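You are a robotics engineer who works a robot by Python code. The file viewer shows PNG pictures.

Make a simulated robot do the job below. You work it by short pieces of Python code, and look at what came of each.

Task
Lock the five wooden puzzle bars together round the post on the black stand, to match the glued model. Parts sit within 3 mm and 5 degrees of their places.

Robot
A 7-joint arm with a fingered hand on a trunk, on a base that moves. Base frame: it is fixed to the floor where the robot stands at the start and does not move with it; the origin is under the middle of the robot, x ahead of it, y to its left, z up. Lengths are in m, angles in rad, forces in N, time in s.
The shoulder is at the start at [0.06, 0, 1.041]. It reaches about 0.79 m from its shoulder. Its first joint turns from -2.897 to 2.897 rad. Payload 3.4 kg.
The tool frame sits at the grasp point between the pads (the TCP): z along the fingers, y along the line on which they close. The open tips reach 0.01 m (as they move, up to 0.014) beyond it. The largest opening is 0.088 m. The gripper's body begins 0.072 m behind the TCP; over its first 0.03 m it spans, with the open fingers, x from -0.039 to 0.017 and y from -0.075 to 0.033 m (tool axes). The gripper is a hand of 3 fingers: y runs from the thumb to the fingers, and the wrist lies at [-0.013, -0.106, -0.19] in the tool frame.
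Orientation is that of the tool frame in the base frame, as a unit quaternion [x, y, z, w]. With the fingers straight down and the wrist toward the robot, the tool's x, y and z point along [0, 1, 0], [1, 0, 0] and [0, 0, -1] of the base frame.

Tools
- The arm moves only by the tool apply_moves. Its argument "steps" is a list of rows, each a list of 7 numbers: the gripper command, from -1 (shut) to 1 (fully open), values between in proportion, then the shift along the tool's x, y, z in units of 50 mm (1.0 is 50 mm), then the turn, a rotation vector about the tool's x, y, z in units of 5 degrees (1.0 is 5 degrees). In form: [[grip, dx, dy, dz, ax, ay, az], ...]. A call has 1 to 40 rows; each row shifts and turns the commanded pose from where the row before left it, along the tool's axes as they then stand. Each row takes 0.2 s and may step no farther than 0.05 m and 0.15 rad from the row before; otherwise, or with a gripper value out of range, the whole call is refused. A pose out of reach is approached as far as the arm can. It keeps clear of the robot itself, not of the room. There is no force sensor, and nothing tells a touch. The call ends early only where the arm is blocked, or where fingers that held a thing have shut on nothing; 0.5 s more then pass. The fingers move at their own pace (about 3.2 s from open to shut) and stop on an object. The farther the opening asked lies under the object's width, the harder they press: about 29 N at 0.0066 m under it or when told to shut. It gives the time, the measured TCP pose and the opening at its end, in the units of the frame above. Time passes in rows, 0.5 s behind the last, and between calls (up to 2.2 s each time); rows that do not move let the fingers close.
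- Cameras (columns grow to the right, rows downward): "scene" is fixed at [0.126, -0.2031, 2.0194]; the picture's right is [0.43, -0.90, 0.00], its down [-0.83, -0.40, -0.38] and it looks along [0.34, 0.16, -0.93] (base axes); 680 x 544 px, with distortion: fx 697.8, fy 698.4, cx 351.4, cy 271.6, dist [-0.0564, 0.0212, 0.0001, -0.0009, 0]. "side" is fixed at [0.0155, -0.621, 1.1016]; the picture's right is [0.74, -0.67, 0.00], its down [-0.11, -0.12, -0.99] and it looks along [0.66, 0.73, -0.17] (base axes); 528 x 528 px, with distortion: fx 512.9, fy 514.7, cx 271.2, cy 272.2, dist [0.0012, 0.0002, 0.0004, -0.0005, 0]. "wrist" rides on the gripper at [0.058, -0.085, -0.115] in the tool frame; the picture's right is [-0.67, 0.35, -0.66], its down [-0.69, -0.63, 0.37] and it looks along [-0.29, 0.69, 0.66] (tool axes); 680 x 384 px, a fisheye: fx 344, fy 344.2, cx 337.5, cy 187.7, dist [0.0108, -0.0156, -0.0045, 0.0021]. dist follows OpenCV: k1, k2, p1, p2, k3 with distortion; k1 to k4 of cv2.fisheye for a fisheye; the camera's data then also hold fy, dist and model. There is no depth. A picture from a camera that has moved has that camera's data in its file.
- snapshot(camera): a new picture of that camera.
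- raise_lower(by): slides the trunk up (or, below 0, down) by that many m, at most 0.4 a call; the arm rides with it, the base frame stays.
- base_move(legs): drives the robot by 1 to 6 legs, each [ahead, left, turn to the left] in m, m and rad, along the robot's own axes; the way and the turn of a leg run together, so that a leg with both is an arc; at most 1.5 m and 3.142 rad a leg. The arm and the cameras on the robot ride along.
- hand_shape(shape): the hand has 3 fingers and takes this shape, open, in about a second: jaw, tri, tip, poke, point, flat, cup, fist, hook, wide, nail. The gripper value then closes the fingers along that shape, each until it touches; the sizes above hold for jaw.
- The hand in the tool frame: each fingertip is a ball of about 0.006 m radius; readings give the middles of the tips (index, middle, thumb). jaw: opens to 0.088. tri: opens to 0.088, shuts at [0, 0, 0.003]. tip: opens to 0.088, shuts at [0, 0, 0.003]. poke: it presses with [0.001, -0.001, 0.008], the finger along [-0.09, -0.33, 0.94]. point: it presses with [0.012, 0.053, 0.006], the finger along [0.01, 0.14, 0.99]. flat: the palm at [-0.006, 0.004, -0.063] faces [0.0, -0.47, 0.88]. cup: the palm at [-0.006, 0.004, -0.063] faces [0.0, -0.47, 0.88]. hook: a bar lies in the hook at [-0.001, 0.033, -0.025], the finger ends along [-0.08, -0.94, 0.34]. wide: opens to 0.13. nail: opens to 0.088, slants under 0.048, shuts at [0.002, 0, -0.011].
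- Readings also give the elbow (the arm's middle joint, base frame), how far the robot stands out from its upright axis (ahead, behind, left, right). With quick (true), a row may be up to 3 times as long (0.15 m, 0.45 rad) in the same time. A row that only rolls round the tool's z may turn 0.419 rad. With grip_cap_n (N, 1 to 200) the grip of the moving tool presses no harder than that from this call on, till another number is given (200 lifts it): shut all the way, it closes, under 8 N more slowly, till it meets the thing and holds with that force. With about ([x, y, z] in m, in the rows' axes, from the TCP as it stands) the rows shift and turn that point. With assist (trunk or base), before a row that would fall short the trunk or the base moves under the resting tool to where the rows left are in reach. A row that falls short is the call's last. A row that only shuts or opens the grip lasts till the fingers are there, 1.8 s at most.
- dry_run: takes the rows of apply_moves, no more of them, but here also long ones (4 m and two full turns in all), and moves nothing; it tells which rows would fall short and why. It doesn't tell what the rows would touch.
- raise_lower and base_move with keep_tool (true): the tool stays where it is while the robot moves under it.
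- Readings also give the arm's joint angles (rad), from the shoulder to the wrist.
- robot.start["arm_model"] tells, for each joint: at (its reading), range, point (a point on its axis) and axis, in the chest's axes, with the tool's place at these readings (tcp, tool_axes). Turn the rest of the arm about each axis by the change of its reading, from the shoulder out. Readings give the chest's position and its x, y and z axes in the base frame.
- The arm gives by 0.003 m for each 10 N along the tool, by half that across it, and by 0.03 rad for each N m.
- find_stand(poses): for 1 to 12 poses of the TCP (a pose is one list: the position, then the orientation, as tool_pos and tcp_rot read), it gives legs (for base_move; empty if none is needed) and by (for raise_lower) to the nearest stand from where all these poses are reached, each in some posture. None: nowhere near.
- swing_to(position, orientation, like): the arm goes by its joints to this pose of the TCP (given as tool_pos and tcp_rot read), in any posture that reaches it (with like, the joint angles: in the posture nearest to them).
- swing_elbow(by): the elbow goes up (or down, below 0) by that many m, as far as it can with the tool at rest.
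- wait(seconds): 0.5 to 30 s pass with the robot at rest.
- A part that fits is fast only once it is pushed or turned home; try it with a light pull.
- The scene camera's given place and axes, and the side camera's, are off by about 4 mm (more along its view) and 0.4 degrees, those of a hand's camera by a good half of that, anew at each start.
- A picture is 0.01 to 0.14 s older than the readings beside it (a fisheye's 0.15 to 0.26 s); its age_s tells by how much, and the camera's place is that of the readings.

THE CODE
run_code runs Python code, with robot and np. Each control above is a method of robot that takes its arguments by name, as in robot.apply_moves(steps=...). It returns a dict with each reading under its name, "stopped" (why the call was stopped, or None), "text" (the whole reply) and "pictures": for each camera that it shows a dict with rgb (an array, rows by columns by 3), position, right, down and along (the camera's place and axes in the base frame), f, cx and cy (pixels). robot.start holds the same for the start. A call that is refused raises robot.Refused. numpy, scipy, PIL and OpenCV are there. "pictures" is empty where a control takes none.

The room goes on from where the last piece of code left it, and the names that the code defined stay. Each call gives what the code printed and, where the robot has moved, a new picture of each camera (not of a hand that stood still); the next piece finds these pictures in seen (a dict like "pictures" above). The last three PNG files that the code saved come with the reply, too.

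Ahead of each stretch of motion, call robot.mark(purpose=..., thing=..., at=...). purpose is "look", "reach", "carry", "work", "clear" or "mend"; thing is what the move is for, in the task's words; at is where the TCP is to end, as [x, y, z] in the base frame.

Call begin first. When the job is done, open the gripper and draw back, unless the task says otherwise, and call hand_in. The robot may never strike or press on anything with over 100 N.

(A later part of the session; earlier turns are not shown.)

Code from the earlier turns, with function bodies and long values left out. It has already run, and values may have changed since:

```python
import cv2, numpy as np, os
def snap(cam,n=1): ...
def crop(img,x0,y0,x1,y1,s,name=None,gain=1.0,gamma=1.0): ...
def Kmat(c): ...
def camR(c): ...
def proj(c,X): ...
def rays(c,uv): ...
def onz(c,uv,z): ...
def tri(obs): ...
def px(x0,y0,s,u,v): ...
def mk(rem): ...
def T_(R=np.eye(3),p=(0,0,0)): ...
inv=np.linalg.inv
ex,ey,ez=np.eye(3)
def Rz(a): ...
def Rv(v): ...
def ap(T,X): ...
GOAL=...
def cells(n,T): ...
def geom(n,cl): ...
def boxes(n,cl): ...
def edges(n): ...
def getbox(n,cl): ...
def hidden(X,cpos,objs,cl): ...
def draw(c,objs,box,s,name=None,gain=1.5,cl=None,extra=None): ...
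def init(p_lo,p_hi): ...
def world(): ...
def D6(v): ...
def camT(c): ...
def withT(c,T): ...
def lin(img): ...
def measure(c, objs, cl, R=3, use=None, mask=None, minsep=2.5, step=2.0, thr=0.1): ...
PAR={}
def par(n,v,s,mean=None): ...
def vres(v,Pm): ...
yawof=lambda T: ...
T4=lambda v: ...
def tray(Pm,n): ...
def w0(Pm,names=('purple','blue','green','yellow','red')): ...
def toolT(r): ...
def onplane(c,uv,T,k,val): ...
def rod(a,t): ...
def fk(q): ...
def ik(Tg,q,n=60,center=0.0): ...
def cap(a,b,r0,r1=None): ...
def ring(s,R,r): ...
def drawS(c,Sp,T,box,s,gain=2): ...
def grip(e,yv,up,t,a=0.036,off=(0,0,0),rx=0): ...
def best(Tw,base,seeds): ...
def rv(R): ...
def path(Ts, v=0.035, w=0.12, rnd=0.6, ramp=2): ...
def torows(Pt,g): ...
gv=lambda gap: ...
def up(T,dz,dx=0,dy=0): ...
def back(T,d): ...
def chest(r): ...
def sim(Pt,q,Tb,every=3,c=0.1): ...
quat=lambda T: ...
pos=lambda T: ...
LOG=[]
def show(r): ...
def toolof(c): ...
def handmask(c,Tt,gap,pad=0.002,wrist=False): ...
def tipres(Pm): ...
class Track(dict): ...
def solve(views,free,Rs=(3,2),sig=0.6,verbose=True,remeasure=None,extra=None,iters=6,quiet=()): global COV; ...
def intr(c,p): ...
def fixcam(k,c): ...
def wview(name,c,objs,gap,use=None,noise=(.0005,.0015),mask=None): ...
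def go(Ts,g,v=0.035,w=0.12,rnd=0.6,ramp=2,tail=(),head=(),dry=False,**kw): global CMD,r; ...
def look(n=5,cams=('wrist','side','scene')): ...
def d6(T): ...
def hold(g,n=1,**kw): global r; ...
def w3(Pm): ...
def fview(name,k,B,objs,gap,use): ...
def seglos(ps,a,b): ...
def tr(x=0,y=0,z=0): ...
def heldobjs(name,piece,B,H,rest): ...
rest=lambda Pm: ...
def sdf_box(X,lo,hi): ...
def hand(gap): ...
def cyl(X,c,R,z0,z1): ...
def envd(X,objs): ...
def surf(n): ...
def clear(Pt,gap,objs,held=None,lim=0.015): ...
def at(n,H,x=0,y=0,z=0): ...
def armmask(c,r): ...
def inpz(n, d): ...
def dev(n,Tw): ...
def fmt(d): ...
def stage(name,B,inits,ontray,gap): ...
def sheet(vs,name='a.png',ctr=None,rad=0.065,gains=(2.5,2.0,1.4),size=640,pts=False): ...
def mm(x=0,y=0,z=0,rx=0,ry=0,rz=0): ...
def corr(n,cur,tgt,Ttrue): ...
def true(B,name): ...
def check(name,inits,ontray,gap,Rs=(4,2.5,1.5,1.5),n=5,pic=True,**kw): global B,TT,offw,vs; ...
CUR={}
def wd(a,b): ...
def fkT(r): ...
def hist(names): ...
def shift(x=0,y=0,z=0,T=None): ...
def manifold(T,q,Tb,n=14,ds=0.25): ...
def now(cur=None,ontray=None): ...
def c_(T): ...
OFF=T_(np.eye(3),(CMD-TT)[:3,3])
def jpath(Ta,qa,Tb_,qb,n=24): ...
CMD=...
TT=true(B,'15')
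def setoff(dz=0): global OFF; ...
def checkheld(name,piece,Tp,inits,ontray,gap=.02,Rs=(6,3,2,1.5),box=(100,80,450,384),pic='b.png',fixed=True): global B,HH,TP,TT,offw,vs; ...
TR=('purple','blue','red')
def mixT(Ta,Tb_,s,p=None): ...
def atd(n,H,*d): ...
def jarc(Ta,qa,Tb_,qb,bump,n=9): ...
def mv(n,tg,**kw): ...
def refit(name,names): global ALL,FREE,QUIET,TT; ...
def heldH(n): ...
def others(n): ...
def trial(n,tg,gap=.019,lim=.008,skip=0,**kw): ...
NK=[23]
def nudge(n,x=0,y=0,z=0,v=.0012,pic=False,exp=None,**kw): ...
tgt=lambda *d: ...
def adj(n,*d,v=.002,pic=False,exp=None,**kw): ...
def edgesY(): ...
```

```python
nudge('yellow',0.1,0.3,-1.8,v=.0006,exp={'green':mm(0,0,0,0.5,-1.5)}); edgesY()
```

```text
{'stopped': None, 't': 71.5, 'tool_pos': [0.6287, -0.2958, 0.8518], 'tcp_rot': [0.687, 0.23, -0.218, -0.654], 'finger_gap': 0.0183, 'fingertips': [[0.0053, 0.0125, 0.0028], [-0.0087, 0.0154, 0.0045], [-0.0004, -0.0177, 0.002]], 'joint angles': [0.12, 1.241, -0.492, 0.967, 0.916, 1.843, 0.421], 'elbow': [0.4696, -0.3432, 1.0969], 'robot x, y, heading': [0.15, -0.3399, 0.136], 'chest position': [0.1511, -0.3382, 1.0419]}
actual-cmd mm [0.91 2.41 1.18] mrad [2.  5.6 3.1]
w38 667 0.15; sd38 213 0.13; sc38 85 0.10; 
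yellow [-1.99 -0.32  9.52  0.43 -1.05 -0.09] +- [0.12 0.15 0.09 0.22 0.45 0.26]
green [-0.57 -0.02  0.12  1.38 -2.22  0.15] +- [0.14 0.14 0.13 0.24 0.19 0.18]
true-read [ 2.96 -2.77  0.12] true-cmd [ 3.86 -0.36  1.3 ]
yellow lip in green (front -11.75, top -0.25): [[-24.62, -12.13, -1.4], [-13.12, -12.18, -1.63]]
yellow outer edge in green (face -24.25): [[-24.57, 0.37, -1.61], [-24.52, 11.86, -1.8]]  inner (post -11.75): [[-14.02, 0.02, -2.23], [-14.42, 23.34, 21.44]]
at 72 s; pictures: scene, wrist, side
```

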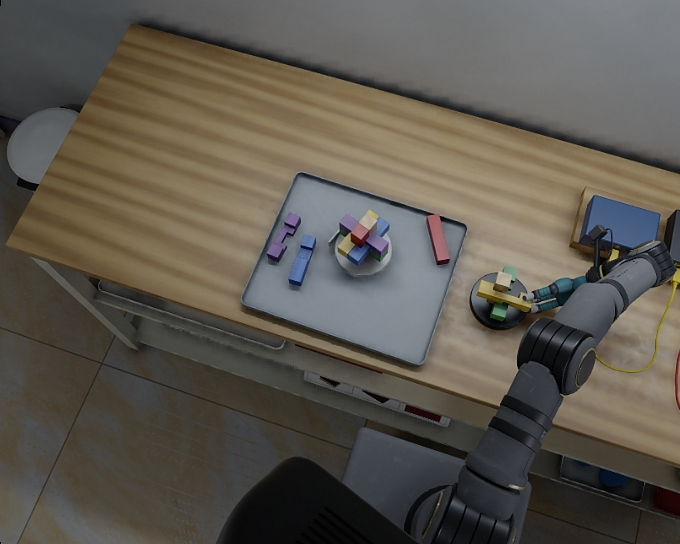

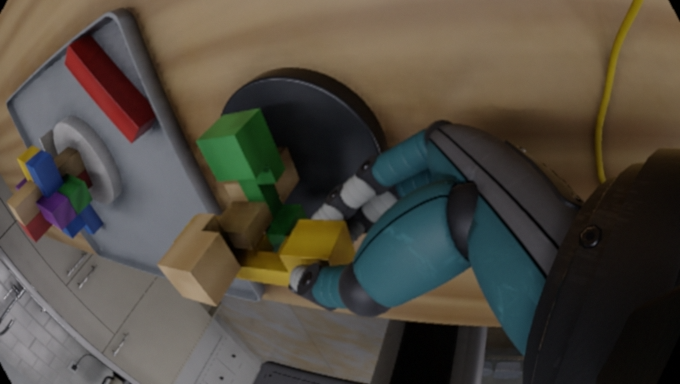

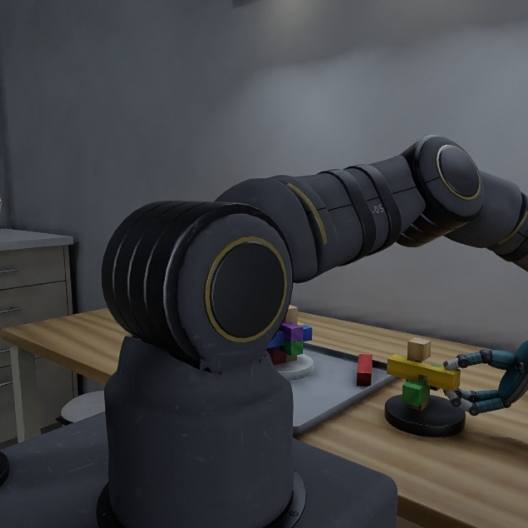

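```python
go([shift(0.4,0,-1.0),shift(1.5,0.3,-3.2)],-1,v=.001,ramp=0,rnd=0,tail=[-1,-1]); NK[0]+=1
check(str(NK[0]),{'yellow':CUR['yellow']+mm(1.5,.3,-2.5),'green':mm(-.2,-.2,-.3,2,-.3)},TR,.019,pic=False); edgesY()
```

```text
{'stopped': None, 't': 73.2, 'tool_pos': [0.629, -0.2947, 0.8484], 'tcp_rot': [0.687, 0.231, -0.218, -0.654], 'finger_gap': 0.0178, 'fingertips': [[0.0053, 0.0125, 0.0028], [-0.0087, 0.0154, 0.0045], [-0.0016, -0.018, 0.003]], 'joint angles': [0.124, 1.253, -0.49, 0.955, 0.918, 1.841, 0.422], 'elbow': [0.4656, -0.3415, 1.0946], 'robot x, y, heading': [0.15, -0.3399, 0.136], 'chest position': [0.1511, -0.3383, 1.0418]}
actual-cmd mm [ 1.38 -0.77 -0.31] mrad [-0.7  5.2  1.6]
w39 660 0.12; sd39 217 0.17; sc39 93 0.12; 
yellow [-1.62 -0.41  6.32  0.36 -2.14  0.42] +- [0.12 0.16 0.09 0.22 0.46 0.25]
green [-0.43 -0.27  0.15  1.95 -1.56  0.18] +- [0.13 0.15 0.13 0.24 0.19 0.18]
true-read [ 1.87 -0.15  1.59] true-cmd [ 3.24 -0.92  1.28]
yellow lip in green (front -11.75, top -0.25): [[-24.26, -12.1, -5.01], [-12.76, -12.05, -4.89]]
yellow outer edge in green (face -24.25): [[-24.32, 0.39, -5.35], [-24.37, 11.89, -5.67]]  inner (post -11.75): [[-13.43, -0.09, -5.43], [-14.48, 23.26, 18.2]]
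at 73 s; pictures: scene, wrist, side
```

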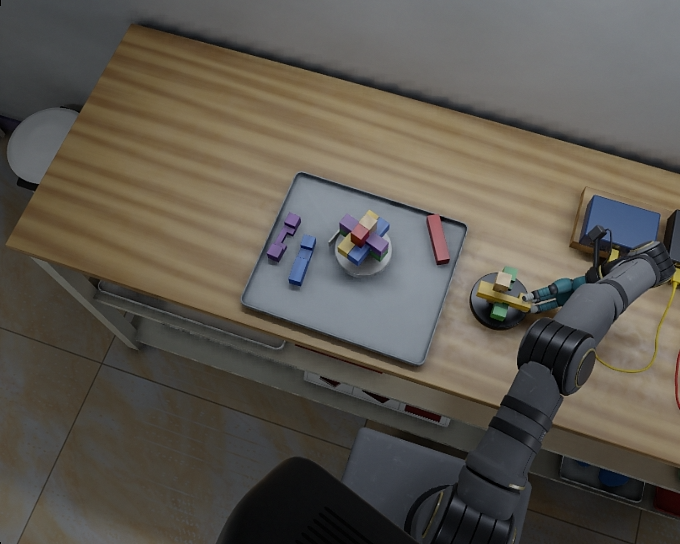

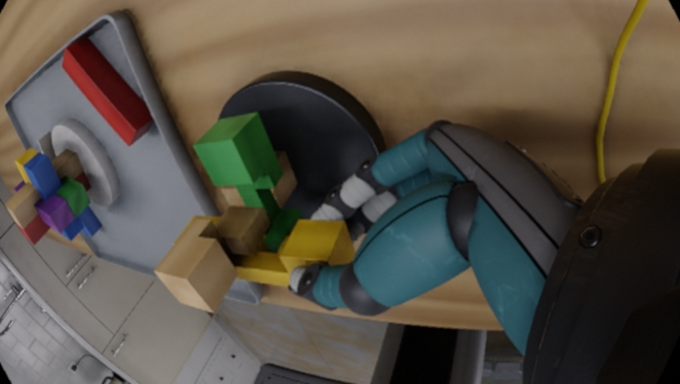

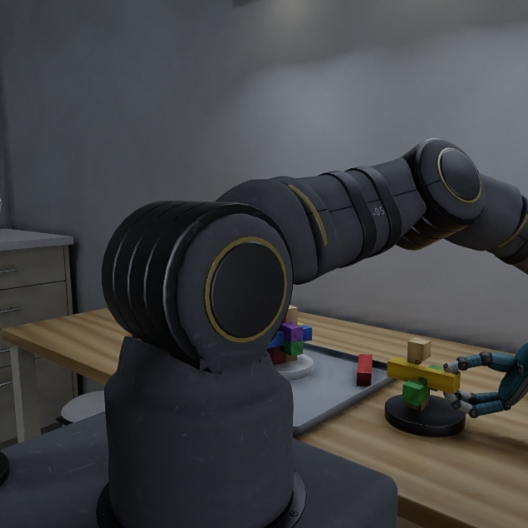

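```python
go([shift(1.1,0.4,-1.5),shift(1.3,0.5,-6.0)],-1,v=.0016,ramp=0,rnd=0,tail=[-1,-1]); NK[0]+=1
check(str(NK[0]),{'yellow':mm(-.2,0,.5,0,-1),'green':mm(-.2,-.2,-.3,1,0)},TR,.019); edgesY()
```

```text
{'stopped': None, 't': 74.6, 'tool_pos': [0.6318, -0.2942, 0.8425], 'tcp_rot': [0.687, 0.23, -0.218, -0.654], 'finger_gap': 0.0178, 'fingertips': [[0.0055, 0.0146, 0.0024], [-0.0087, 0.0154, 0.0045], [-0.0016, -0.018, 0.003]], 'joint angles': [0.129, 1.272, -0.483, 0.932, 0.922, 1.838, 0.428], 'elbow': [0.4689, -0.3477, 1.0901], 'robot x, y, heading': [0.15, -0.3399, 0.136], 'chest position': [0.1511, -0.3383, 1.0419]}
actual-cmd mm [1.73 0.51 1.04] mrad [2.6 5.8 4.7]
w40 644 0.15; sd40 225 0.12; sc40 93 0.12; 
yellow [-0.11 -0.07  0.95  0.45 -2.13  1.19] +- [0.14 0.17 0.1  0.19 0.54 0.22]
green [-0.26 -0.09 -0.33  1.61 -0.12 -0.06] +- [0.13 0.14 0.13 0.24 0.17 0.18]
true-read [ 1.95 -1.37  0.99] true-cmd [ 3.68 -0.86  2.03]
yellow lip in green (front -11.75, top -0.25): [[-22.89, -12.36, -10.6], [-11.4, -12.1, -10.2]]
yellow outer edge in green (face -24.25): [[-23.17, 0.13, -10.85], [-23.42, 11.63, -11.09]]  inner (post -11.75): [[-11.93, 0.27, -10.8], [-13.3, 23.57, 12.85]]
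at 75 s; pictures: scene, wrist, side, a.png
```

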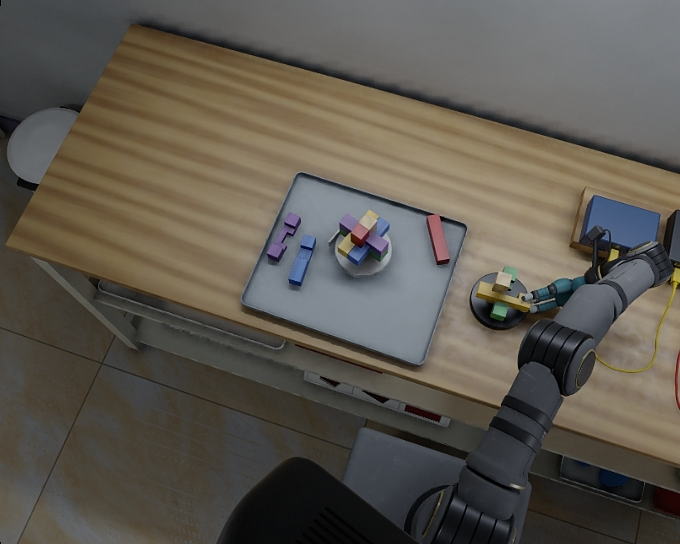

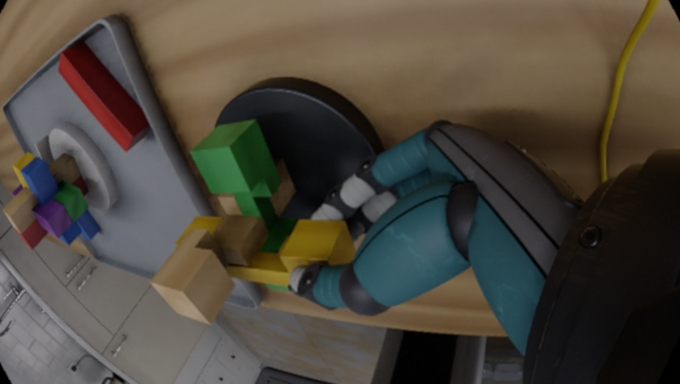

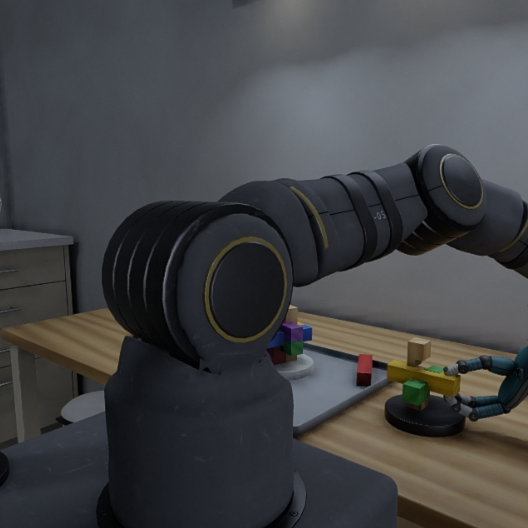

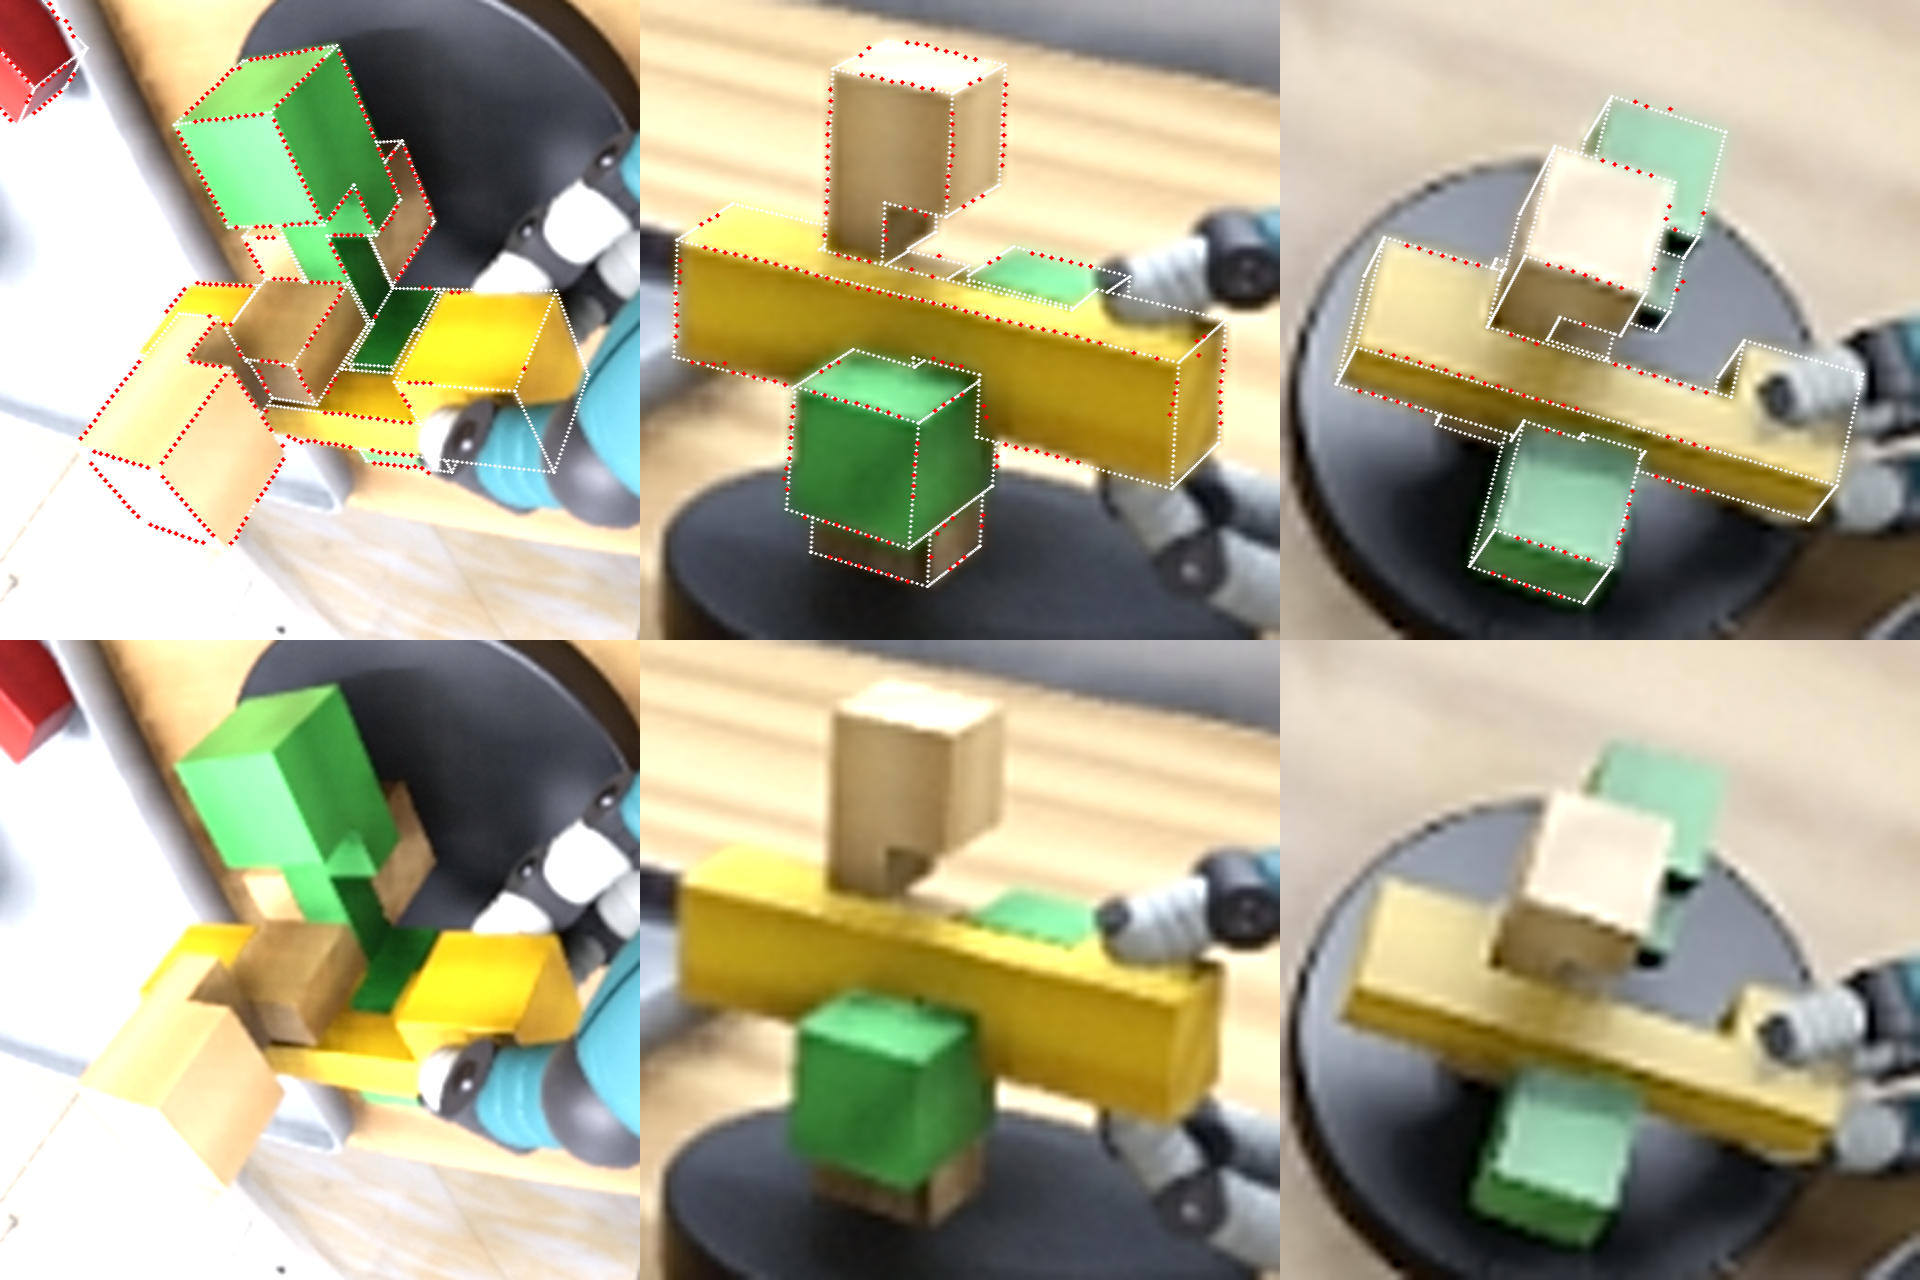

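```python
go([shift(-0.6,0.5,-1.5)],-1,v=.0008,ramp=0)
robot.mark(purpose='clear',thing='yellow puzzle bar',at=pos(CMD))
r=robot.apply_moves(steps=[[-1,0,0,0,0,0,0],[gv(.036),0,0,0,0,0,0],[gv(.036),0,0,0,0,0,0]],grip_cap_n=3); show(r); NK[0]+=1
check(str(NK[0]),{'yellow':mm(-.2,0,-.5),'green':mm(-.2,0,-.3,1,0)},TR,.036)
```

```text
{'stopped': None, 't': 75.5, 'tool_pos': [0.63, -0.2943, 0.841], 'tcp_rot': [0.687, 0.231, -0.218, -0.653], 'finger_gap': 0.0178, 'fingertips': [[0.0053, 0.0129, 0.0029], [-0.0087, 0.0154, 0.0045], [-0.0016, -0.018, 0.003]], 'joint angles': [0.129, 1.274, -0.483, 0.935, 0.922, 1.834, 0.426], 'elbow': [0.4689, -0.3477, 1.0901], 'robot x, y, heading': [0.15, -0.3399, 0.136], 'chest position': [0.1511, -0.3383, 1.0419]}
{'stopped': None, 't': 77.2, 'tool_pos': [0.6301, -0.2943, 0.8408], 'tcp_rot': [0.687, 0.231, -0.218, -0.654], 'finger_gap': 0.0346, 'fingertips': [[0.0053, 0.0238, 0.0033], [-0.0096, 0.0233, 0.0032], [-0.0003, -0.0255, 0.0025]], 'joint angles': [0.129, 1.274, -0.483, 0.934, 0.922, 1.834, 0.426], 'elbow': [0.4689, -0.3477, 1.0901], 'robot x, y, heading': [0.15, -0.3399, 0.136], 'chest position': [0.1511, -0.3383, 1.0419]}
actual-cmd mm [1.79 0.4  2.09] mrad [0.4 6.4 3.8]
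w41 675 0.16; sd41 228 0.14; sc41 92 0.13; 
yellow [ 0.26 -0.06 -0.92  1.74  0.24  0.46] +- [0.13 0.14 0.09 0.19 0.49 0.17]
green [-0.26 -0.14 -0.32  1.69 -0.16 -0.07] +- [0.13 0.14 0.12 0.24 0.17 0.18]
true-read [ 1.99 -1.48 -0.9 ] true-cmd [ 3.79 -1.08  1.19]
at 77 s; pictures: scene, wrist, side, a.png
```

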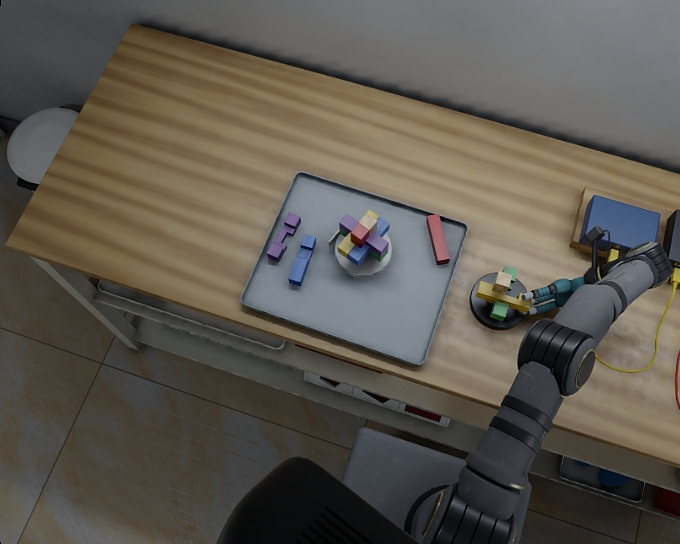

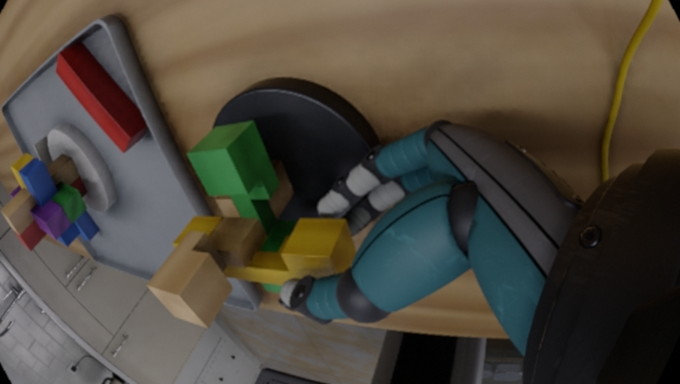

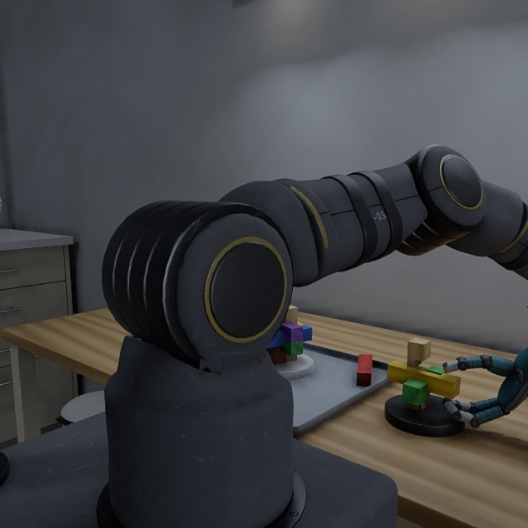

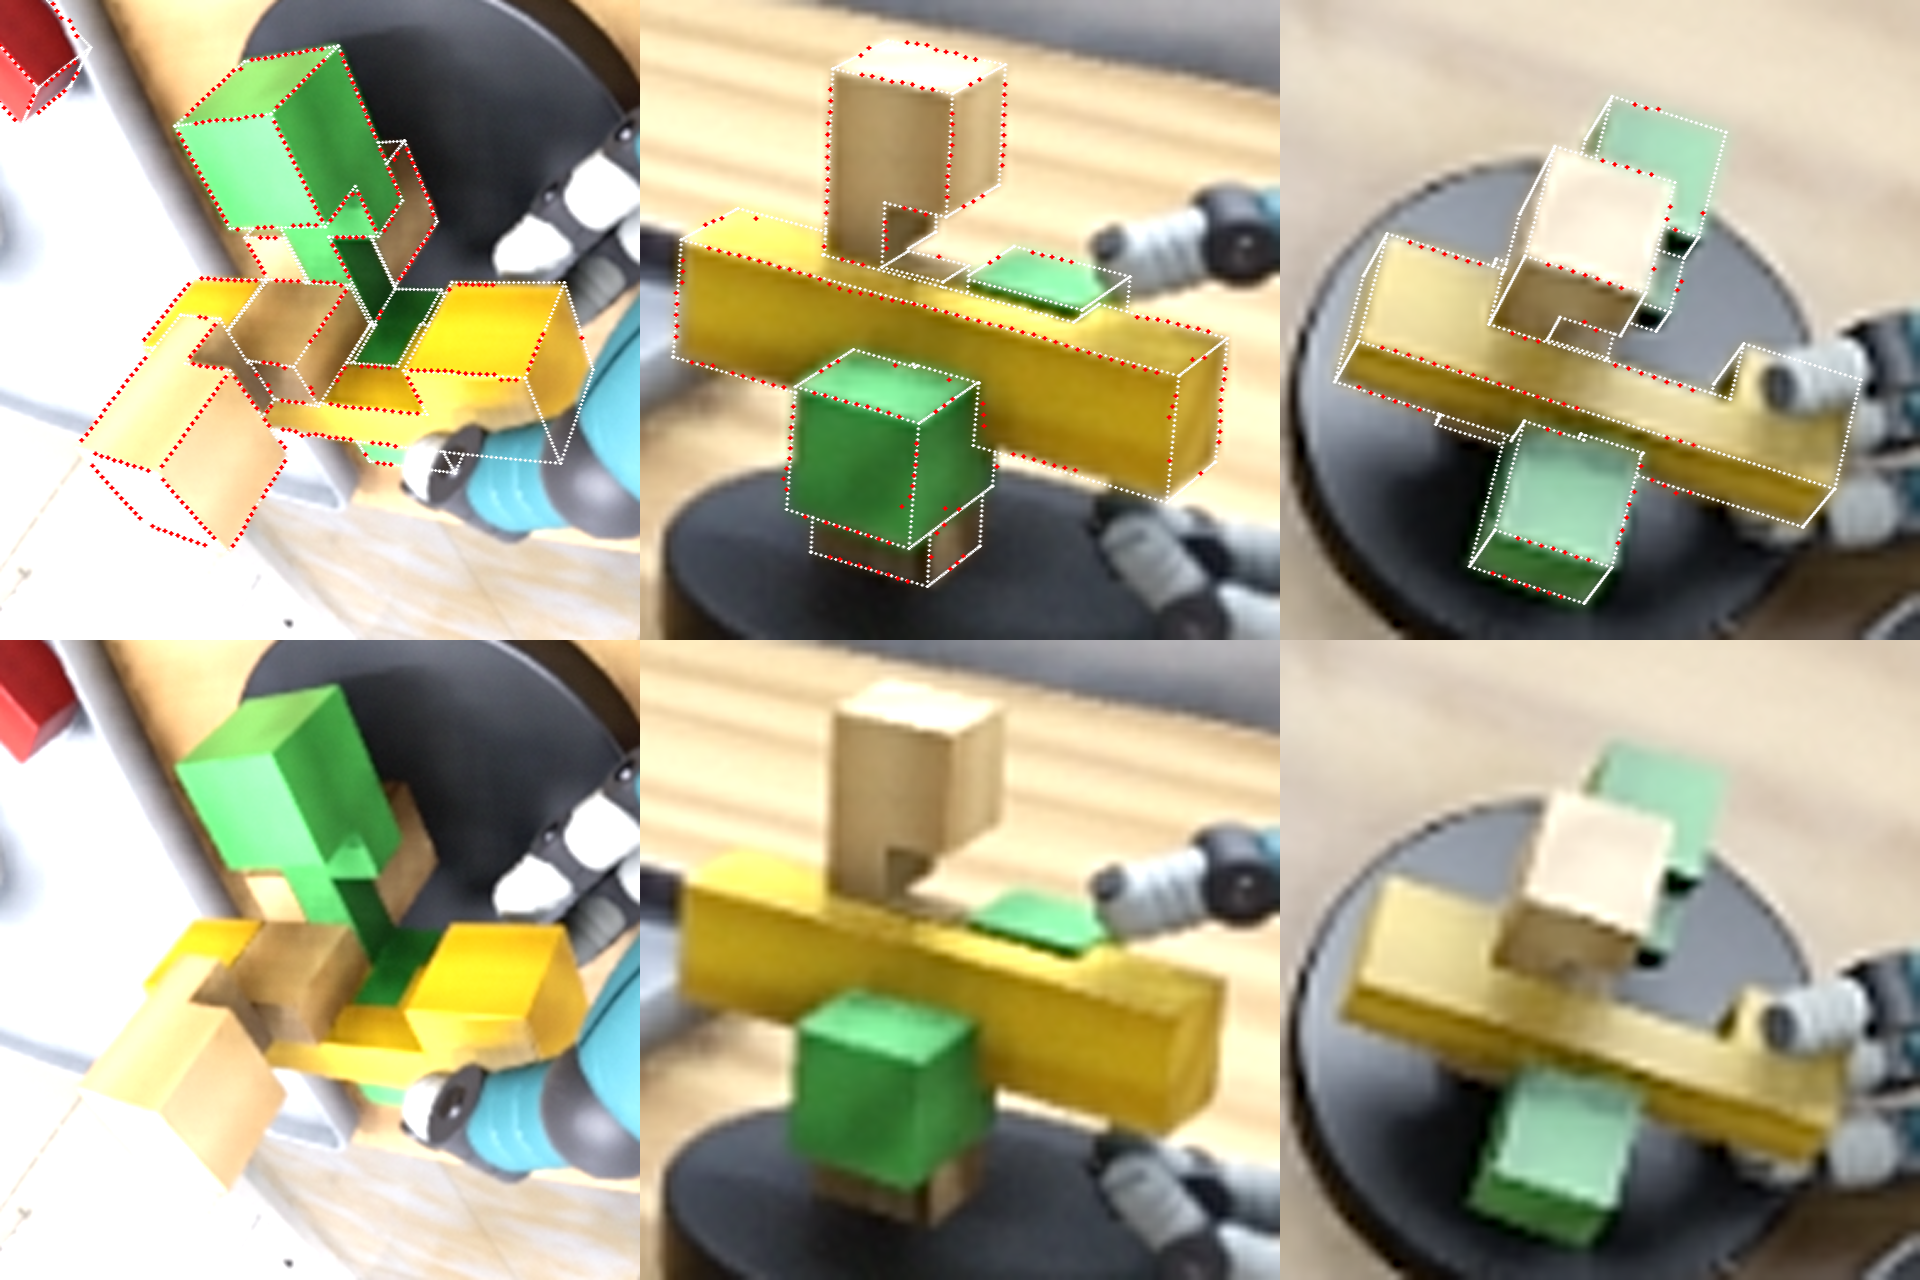

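```python
GB=grip(-1,-ey,ez,45,a=0.038,off=(0,0,0.001),rx=0)
GP1=grip(-1,-ey,ez,50,off=(0,0,0.002)); GP2=grip(-1,-ey,-ez,30,a=0.038,off=(0,0,-.003))
GR=grip(-1,-ey,ez,50,off=(0,0,0.0015))
PZ=T4(PAR['PZ'])
def standT(x,y,yaw): return T_(Rz(yaw)@np.c_[-ez,ey,ex],(x,y,PAR['zb'][0]+0.036))
PS=standT(.51,-.10,0.1)
L=[('bpick',tray(PAR,'blue')@GB),('bpre',PZ@tr(0,76,0)@GOAL['blue']@GB),('bplace',PZ@GOAL['blue']@GB),('ppick',tray(PAR,'purple')@GP1),('pset',PS@GP1),('pregrip',PS@GP2),('pplace',PZ@GOAL['purple']@GP2),('rpick',tray(PAR,'red')@GR),('rpre',PZ@tr(0,0,75)@GOAL['red']@GR),('rplace',PZ@GOAL['red']@GR)]
fl=[np.array([0,.9,0,1.4,2,-1.2,x]) for x in (-1,0.7,2.3)]+[np.array([0,.9,0,1.4,0.3,-1.2,1.2])]
for base in [(.10,-.05,.14,1.041),(.125,-.15,.14,1.041),(.135,-.22,.14,1.041)]:
    print(base)
    for k,T in L:
        m,q=best(T,base,fl); print('  ',k,round(m,2),np.round(q,2))
for k,T in L: print(k); clear([T],.036,now())
```

```text
(0.1, -0.05, 0.14, 1.041)
   bpick 0.32 [-0.58  0.69  0.15  2.24  1.61 -1.06  0.78]
   bpre 0.43 [ 1.01  1.07  0.99  2.14  0.77 -1.24  2.23]
   bplace 0.48 [ 1.21  1.09  0.99  2.08  0.67 -1.07  2.12]
   ppick 0.7 [-0.64  0.88  0.19  1.87  1.8  -1.24  0.69]
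   pset 0.33 [ 0.3   0.81  0.39  1.53  2.3  -1.67 -1.4 ]
   pregrip -0.1 [-0.01  0.35  0.03  2.57  0.8  -1.15  1.21]
   pplace -0.02 [ 0.32  1.54  0.47  0.1   1.89 -1.74 -2.07]
   rpick 0.51 [-0.08  0.89 -0.51  2.05 -0.24 -0.81  1.62]
   rpre 0.64 [-0.05  0.38 -0.6   1.93 -1.27  0.02  0.6 ]
   rplace 0.61 [-0.25  0.7  -0.85  1.96 -0.57 -0.24  0.15]
(0.125, -0.15, 0.14, 1.041)
   bpick 0.62 [-0.71  0.82  0.28  1.95  1.82 -1.24  0.65]
   bpre 0.42 [ 0.64  1.    0.94  2.14  0.99 -1.37  2.43]
   bplace 0.38 [ 0.96  1.06  1.    2.19  0.8  -1.3   2.29]
   ppick 0.57 [-0.79  1.05  0.26  1.49  1.93 -1.43  0.56]
   pset 0.23 [ 0.16  0.84  0.52  1.53  2.4  -1.78 -1.19]
   pregrip -0.05 [-0.35  0.43  0.23  2.57  1.35 -1.24  1.15]
   pplace 0.26 [ 0.29  1.24  0.44  0.7   2.05 -1.75 -1.69]
   rpick 0.36 [-0.37  0.82 -0.47  2.2   0.13 -0.79  1.47]
   rpre 0.43 [-0.08  0.18 -0.31  2.13  1.57 -0.34 -2.16]
   rplace 0.4 [ 0.03  0.38 -0.21  2.16  1.   -0.4  -1.53]
(0.135, -0.22, 0.14, 1.041)
   bpick 0.64 [-0.8   0.96  0.32  1.66  1.9  -1.37  0.54]
   bpre 0.49 [ 0.31  0.94  0.82  2.04  1.2  -1.36  2.51]
   bplace 0.41 [ 0.67  1.    0.94  2.15  0.98 -1.37  2.42]
   ppick 0.43 [-0.91  1.25  0.28  1.08  1.97 -1.58  0.41]
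   pset 0.13 [ 0.05  0.93  0.6   1.41  2.45 -1.88 -1.06]
   pregrip 0.08 [-0.71  0.49  0.13  2.49  1.65 -1.23  1.05]
   pplace 0.21 [ 0.18  1.21  0.45  0.77  2.11 -1.8  -1.57]
   rpick 0.37 [-0.04  0.74  0.09  2.2   0.48 -0.88  0.93]
   rpre 0.4 [-0.09  0.15 -0.1   2.17  1.67 -0.53 -2.14]
   rplace 0.37 [-0.25  0.37 -0.27  2.2   1.29 -0.49 -1.64]
bpick
    hand-table 4.8 mm at 0.00 [-9. 24.  3.]
    hand-floor 1.8 mm at 0.00 [-9. 24.  3.]
    hand-blue3 6.2 mm at 0.00 [ 5. 24.  2.]
bpre
    hand-floor 12.3 mm at 0.00 [-15.  40. -29.]
bplace
    hand-rim 11.1 mm at 0.00 [-14.  31. -51.]
    hand-stand 5.8 mm at 0.00 [-14.  36. -18.]
    hand-yellow1 7.5 mm at 0.00 [ 5. 24.  2.]
    hand-post5 4.0 mm at 0.00 [ 5. 24.  2.]
ppick
    hand-table 5.3 mm at 0.00 [-9. 24.  3.]
    hand-floor 2.3 mm at 0.00 [-9. 24.  3.]
    hand-rim -2.8 mm at 0.00 [  0. -24.   2.]
    hand-purple2 6.2 mm at 0.00 [  0. -24.   2.]
    hand-blue3 -0.1 mm at 0.00 [-15.  40. -29.]
pset
    hand-post6 11.7 mm at 0.00 [  58.  -88. -118.]
    hand-red11 14.9 mm at 0.00 [  58.  -88. -118.]
pregrip
pplace
    hand-green0 11.6 mm at 0.00 [ 5. 24.  2.]
rpick
    hand-table 4.8 mm at 0.00 [-9. 24.  3.]
    hand-floor 1.8 mm at 0.00 [-9. 24.  3.]
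    hand-rim -8.0 mm at 0.00 [-11.  29.  -3.]
    hand-red4 6.2 mm at 0.00 [  0. -24.   2.]
rpre
rplace
    hand-post5 7.1 mm at 0.00 [ 5. 24.  2.]
at 77 s; pictures: none, as the robot has not moved
```

```python
setoff()
def sh(T,x=0,y=0,z=0): return shift(x,y,z,T)
Ws=[sh(TT,-3,-27,0),sh(TT,-12,-33,25),sh(TT,-45,-33,125)]
Pt=go([c_(T) for T in Ws],gv(.036),v=[.01,.018,.03],rnd=.4,dry=True); clear([inv(OFF)@T for T in Pt],.036,now())
dB=Rz(.136)@np.array([0,0.18,0]); Tbp=up(back(tray(PAR,'blue')@GB,.02),.05)
print('swing first')
Pj,qb=jpath(Ws[-1],r['joint angles'],up(Tbp,0,-dB[0],-dB[1]),[-0.71,0.7,0.28,1.95,1.82,-1.24,0.65]); print(np.round([T[:3,3] for T in Pj[::3]],3).tolist()); clear(Pj,.036,now(),lim=.05)
print('base first')
Pj2=[up(T,0,dB[0],dB[1]) for T in Pj]; clear(Pj2,.036,now(),lim=.05); clear([Ws[-1],Pj2[0]],.036,now(),lim=.05)
```

```text
10 every row is in reach
fingertips at the last pose, as now bent (base frame): [[0.594, -0.328, 0.942], [0.582, -0.336, 0.942], [0.588, -0.329, 0.991]]
    hand-stand 5.1 mm at 0.00 [-13.  36. -15.]
    hand-yellow1 5.8 mm at 0.12 [ 5. 24.  2.]
swing first
[ 0.11  0.92 -0.59  1.2   0.8   1.99  0.36] [-0.71  0.62  0.34  2.01  1.93 -1.31  0.53] 0.0
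[[0.594, -0.334, 0.967], [0.653, -0.252, 0.916], [0.703, -0.169, 0.889], [0.731, -0.098, 0.873], [0.732, -0.049, 0.859], [0.702, -0.026, 0.844], [0.645, -0.028, 0.835], [0.57, -0.054, 0.843]]
    hand-post5 -1.3 mm at 0.18 [-9. 24.  3.]
    hand-yellow1 29.4 mm at 0.17 [-13.  36. -15.]
    hand-green0 19.7 mm at 0.26 [-14.  36. -18.]
    hand-rim 26.8 mm at 0.60 [-12.  33.  -7.]
    hand-red4 13.0 mm at 0.62 [-14.  37. -21.]
    hand-floor 26.1 mm at 0.71 [-12.  33.  -7.]
    hand-table 29.1 mm at 0.71 [-12.  33.  -7.]
    hand-blue9 -15.1 mm at 0.73 [  0. -25.  -1.]
    hand-yellow8 4.8 mm at 0.70 [  0. -24.   2.]
    hand-post6 4.5 mm at 0.74 [  1. -28. -15.]
    hand-purple10 -17.7 mm at 0.79 [  1. -29. -19.]
    hand-mstand 16.6 mm at 0.76 [-9. 24.  3.]
    hand-green7 -9.7 mm at 0.81 [  0. -24.   2.]
    hand-red11 10.4 mm at 0.80 [  0. -24.   2.]
base first
    hand-post5 47.8 mm at 0.04 [-14.  25. -66.]
    hand-purple10 16.3 mm at 0.63 [-14.   5. -76.]
    hand-green7 20.6 mm at 0.69 [-14.  16. -71.]
    hand-blue9 9.0 mm at 0.30 [-9. 24.  3.]
    hand-post6 16.8 mm at 0.57 [ -31.  -37. -129.]
    hand-yellow8 12.4 mm at 0.33 [-9. 24.  3.]
    hand-red11 18.7 mm at 0.57 [ -37.  -44. -124.]
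    hand-rim 28.6 mm at 0.60 [-12.  33.  -7.]
    hand-floor 26.1 mm at 0.71 [-12.  33.  -7.]
    hand-table 29.1 mm at 0.71 [-12.  33.  -7.]
    hand-mstand 12.0 mm at 0.79 [-15.  40. -29.]
    hand-purple2 16.1 mm at 0.75 [-9. 24.  3.]
    hand-blue3 5.7 mm at 0.80 [-12.  33.  -7.]
    hand-post5 37.7 mm at 0.52 [ 10.  34. -30.]
at 77 s; pictures: scene, wrist, side
```

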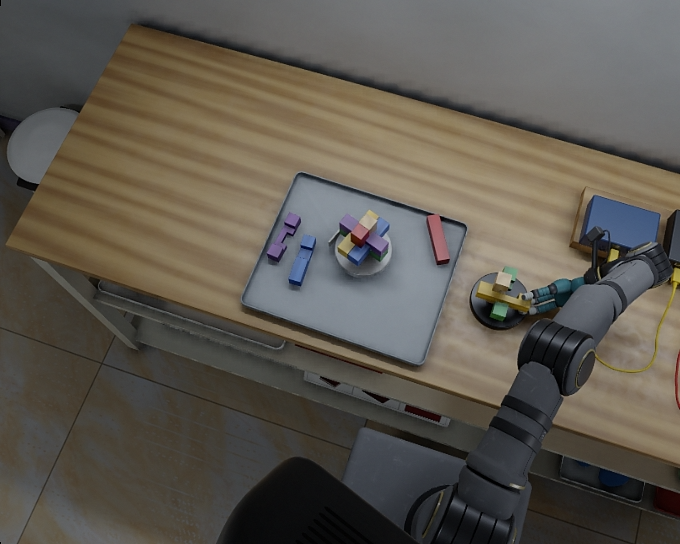

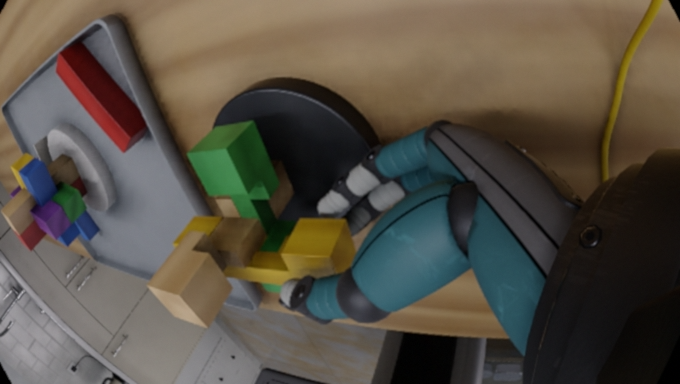

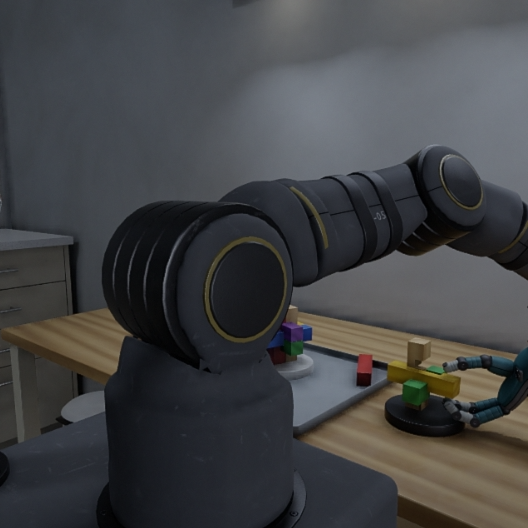

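```python
T3=sh(TT,-55,-33,160); T3[:3,:3]=Rz(-.4)@T3[:3,:3]
Ws=[sh(TT,-3,-27,0),sh(TT,-12,-33,25),T3]
Pt=path([CMD]+[c_(T) for T in Ws],[.01,.018,.032],rnd=.4); txt=robot.dry_run(steps=torows(Pt,gv(.036)))['text']; print(txt); c0=clear([inv(OFF)@T for T in Pt],.036,now())
Tbp=up(back(tray(PAR,'blue')@GB,.03),.14)
Pj,qb=jpath(Ws[-1],r['joint angles'],up(Tbp,0,-dB[0],-dB[1]),[-0.71,0.5,0.28,1.95,1.82,-1.24,0.65])
Pj2=[up(T,0,dB[0],dB[1]) for T in Pj]; print(np.round([T[:3,3] for T in Pj2[::3]],3).tolist()); cm=min(clear(Pj2,.036,now(),lim=.08),clear([Ws[-1],Pj2[0]],.036,now(),lim=.08))
if cm>.04 and c0>.004 and txt.startswith('every'):
    robot.mark(purpose='clear',thing='yellow puzzle bar',at=pos(T3))
    go([c_(T) for T in Ws],gv(.036),v=[.01,.018,.032],rnd=.4,grip_cap_n=15)
    robot.mark(purpose='reach',thing='blue puzzle bar',at=pos(tray(PAR,'blue')@GB))
    r=robot.base_move(legs=[[0,0.18,0]]); LOG.append(r); show(r); CMD=toolT(r)
    Pj,qb=jpath(CMD,r['joint angles'],Tbp,qb); cm=clear(Pj,.036,now(),lim=.08)
    if cm>.04:
        r=robot.swing_to(position=pos(Tbp),orientation=quat(Tbp),like=list(map(float,qb))); LOG.append(r); show(r); CMD=Tbp.copy()
```

```text
every row is in reach
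fingertips at the last pose, as now bent (base frame): [[0.585, -0.331, 0.977], [0.571, -0.334, 0.977], [0.579, -0.33, 1.026]]
    hand-stand 5.1 mm at 0.00 [-13.  36. -15.]
    hand-yellow1 5.8 mm at 0.10 [ 5. 24.  2.]
[ 0.07  0.64 -0.67  1.58  0.91  1.83  0.55] [-0.7   0.33  0.37  2.04  2.08 -1.39  0.28] 0.0
[[0.56, -0.157, 1.002], [0.628, -0.087, 0.969], [0.682, -0.015, 0.958], [0.711, 0.047, 0.955], [0.711, 0.094, 0.953], [0.68, 0.122, 0.948], [0.622, 0.13, 0.943], [0.543, 0.116, 0.947]]
    hand-post5 79.9 mm at 0.10 [-14.  25. -66.]
    hand-purple10 54.6 mm at 0.69 [-15.  40. -29.]
    hand-post6 57.0 mm at 0.32 [-9. 24.  3.]
    hand-red11 54.8 mm at 0.77 [-15.  40. -29.]
    hand-blue9 67.8 mm at 0.33 [-12.  33.  -7.]
    hand-yellow8 71.5 mm at 0.38 [-12.  33.  -7.]
    hand-green7 77.5 mm at 0.69 [-15.  40. -29.]
    hand-post5 78.0 mm at 0.57 [ 10.  34. -30.]
{'stopped': None, 't': 80.0, 'tool_pos': [0.5781, -0.3336, 1.0029], 'tcp_rot': [0.718, 0.088, -0.084, -0.685], 'finger_gap': 0.0347, 'fingertips': [[0.0053, 0.0238, 0.0033], [-0.0096, 0.0233, 0.0032], [-0.0003, -0.0255, 0.0025]], 'joint angles': [0.051, 0.623, -0.684, 1.597, 0.906, 1.827, 0.55], 'elbow': [0.3819, -0.3388, 1.2381], 'robot x, y, heading': [0.15, -0.3399, 0.136], 'chest position': [0.1497, -0.339, 1.0404]}
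{'stopped': None, 't': 81.8, 'tool_pos': [0.5554, -0.1545, 1.0021], 'tcp_rot': [0.718, 0.089, -0.085, -0.685], 'finger_gap': 0.0347, 'fingertips': [[0.0053, 0.0238, 0.0033], [-0.0096, 0.0233, 0.0032], [-0.0003, -0.0255, 0.0025]], 'joint angles': [0.051, 0.625, -0.684, 1.597, 0.906, 1.827, 0.548], 'elbow': [0.3616, -0.1609, 1.238], 'robot x, y, heading': [0.1278, -0.1571, 0.136], 'chest position': [0.1263, -0.159, 1.0411]}
[ 0.05  0.62 -0.68  1.6   0.9   1.83  0.55] [-0.7   0.33  0.37  2.04  2.08 -1.39  0.28] 0.0
    hand-purple10 54.0 mm at 0.68 [-15.  40. -29.]
    hand-post6 53.0 mm at 0.32 [-9. 24.  3.]
    hand-red11 54.3 mm at 0.77 [-15.  40. -29.]
    hand-blue9 65.0 mm at 0.34 [-12.  33.  -7.]
    hand-yellow8 68.5 mm at 0.38 [-12.  33.  -7.]
    hand-green7 76.9 mm at 0.68 [-15.  40. -29.]
{'stopped': None, 't': 85.8, 'tool_pos': [0.4843, 0.0985, 0.9613], 'tcp_rot': [0.919, 0.08, 0.384, -0.034], 'finger_gap': 0.0347, 'fingertips': [[0.0053, 0.0238, 0.0033], [-0.0096, 0.0233, 0.0032], [-0.0002, -0.0246, 0.0026]], 'joint angles': [-0.686, 0.326, 0.382, 2.039, 2.077, -1.396, 0.284], 'elbow': [0.2541, -0.0616, 1.2759], 'robot x, y, heading': [0.1278, -0.1572, 0.136], 'chest position': [0.1259, -0.1586, 1.041]}
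at 86 s; pictures: scene, wrist, side
```

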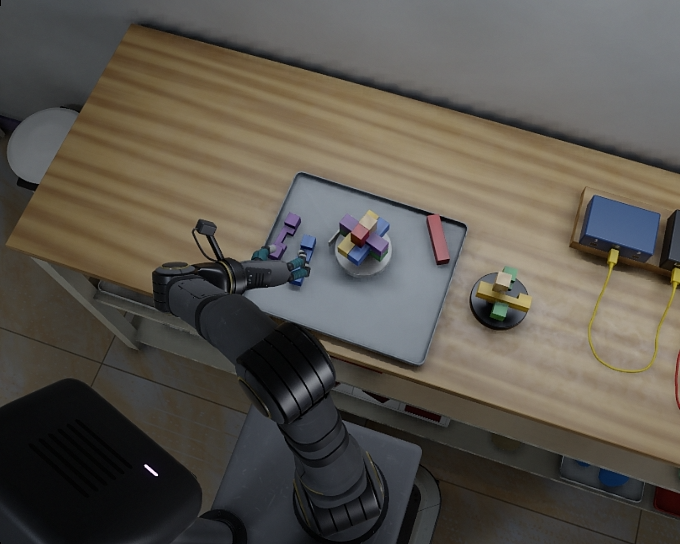

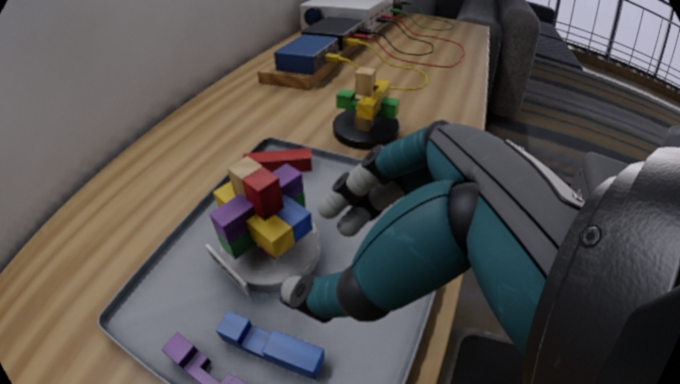

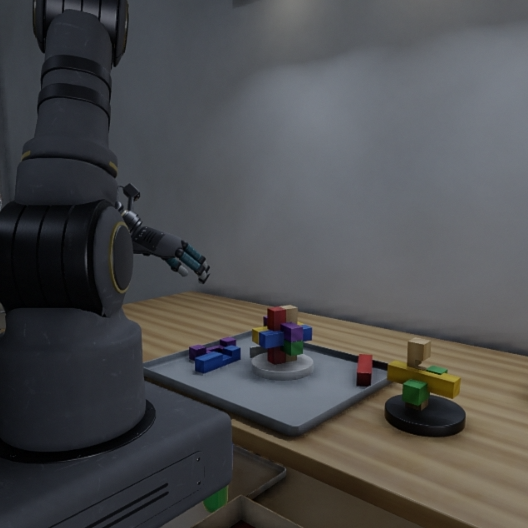

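```python
offw=np.zeros(3); NK[0]+=1
check(str(NK[0]),dict(CUR),TR,.036,Rs=(6,3,2,1.5),pic=False,n=3)
setoff(); Tbl=tray(PAR,'blue')@GB
go([c_(up(back(Tbl,.004),.02)),c_(up(Tbl,.002))],gv(.036),v=[.03,.009],tail=[gv(.036)]*2); NK[0]+=1
check(str(NK[0]),dict(CUR),TR,.036,Rs=(6,3,2,1.5),pic=False,n=3)
print(ap(inv(tray(PAR,'blue'))@TT,np.array(r['fingertips']))*1000,(Tbl-TT)[:3,3])
draw(vs[0]['cam'](PAR),vs[0]['objs'](PAR),(60,0,450,384),4,'b.png',2,extra=ap(TT,np.array(r['fingertips'])))
```

```text
actual-cmd mm [-0.05  0.45  0.46] mrad [ 2.  -5.2  0.4]
w42 481 0.26; sd42 236 0.13; sc42 120 0.12; 
green [-0.39 -0.16 -0.27  1.95 -0.05 -0.1 ] +- [0.28 0.34 0.25 0.95 0.3  0.43]
yellow [ 0.22 -0.19 -0.73  1.32 -0.12 -0.02] +- [0.18 0.19 0.18 0.26 0.64 0.29]
true-read [ 2.28 -1.48 -0.33] true-cmd [ 2.23 -1.03  0.13]
{'stopped': None, 't': 88.1, 'tool_pos': [0.5043, 0.1024, 0.8008], 'tcp_rot': [0.92, 0.08, 0.381, -0.032], 'finger_gap': 0.0347, 'fingertips': [[0.0053, 0.0238, 0.0033], [-0.0096, 0.0233, 0.0032], [-0.0002, -0.0246, 0.0026]], 'joint angles': [-0.744, 0.831, 0.272, 1.915, 1.85, -1.255, 0.621], 'elbow': [0.3161, 0.0202, 1.1932], 'robot x, y, heading': [0.1278, -0.1572, 0.136], 'chest position': [0.1256, -0.1602, 1.0399]}
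actual-cmd mm [0.11 0.23 0.1 ] mrad [-1.3 -0.5 -0.8]
w43 637 0.23; sd43 245 0.16; sc43 119 0.13; 
green [-0.24 -0.07 -0.68  0.86  0.05 -0.02] +- [0.31 0.36 0.25 1.14 0.31 0.42]
yellow [ 0.14 -0.22 -0.61  1.36 -0.37  0.09] +- [0.19 0.2  0.19 0.26 0.69 0.31]
true-read [ 1.71 -0.95  0.89] true-cmd [ 1.82 -0.72  0.99]
[[-32.9106 -23.4065   8.8834]
 [-43.495  -22.9657  -1.6069]
 [-37.4384  24.971    5.3589]] [ 0.0004 -0.0003 -0.0029]
at 88 s; pictures: scene, wrist, side, b.png
```

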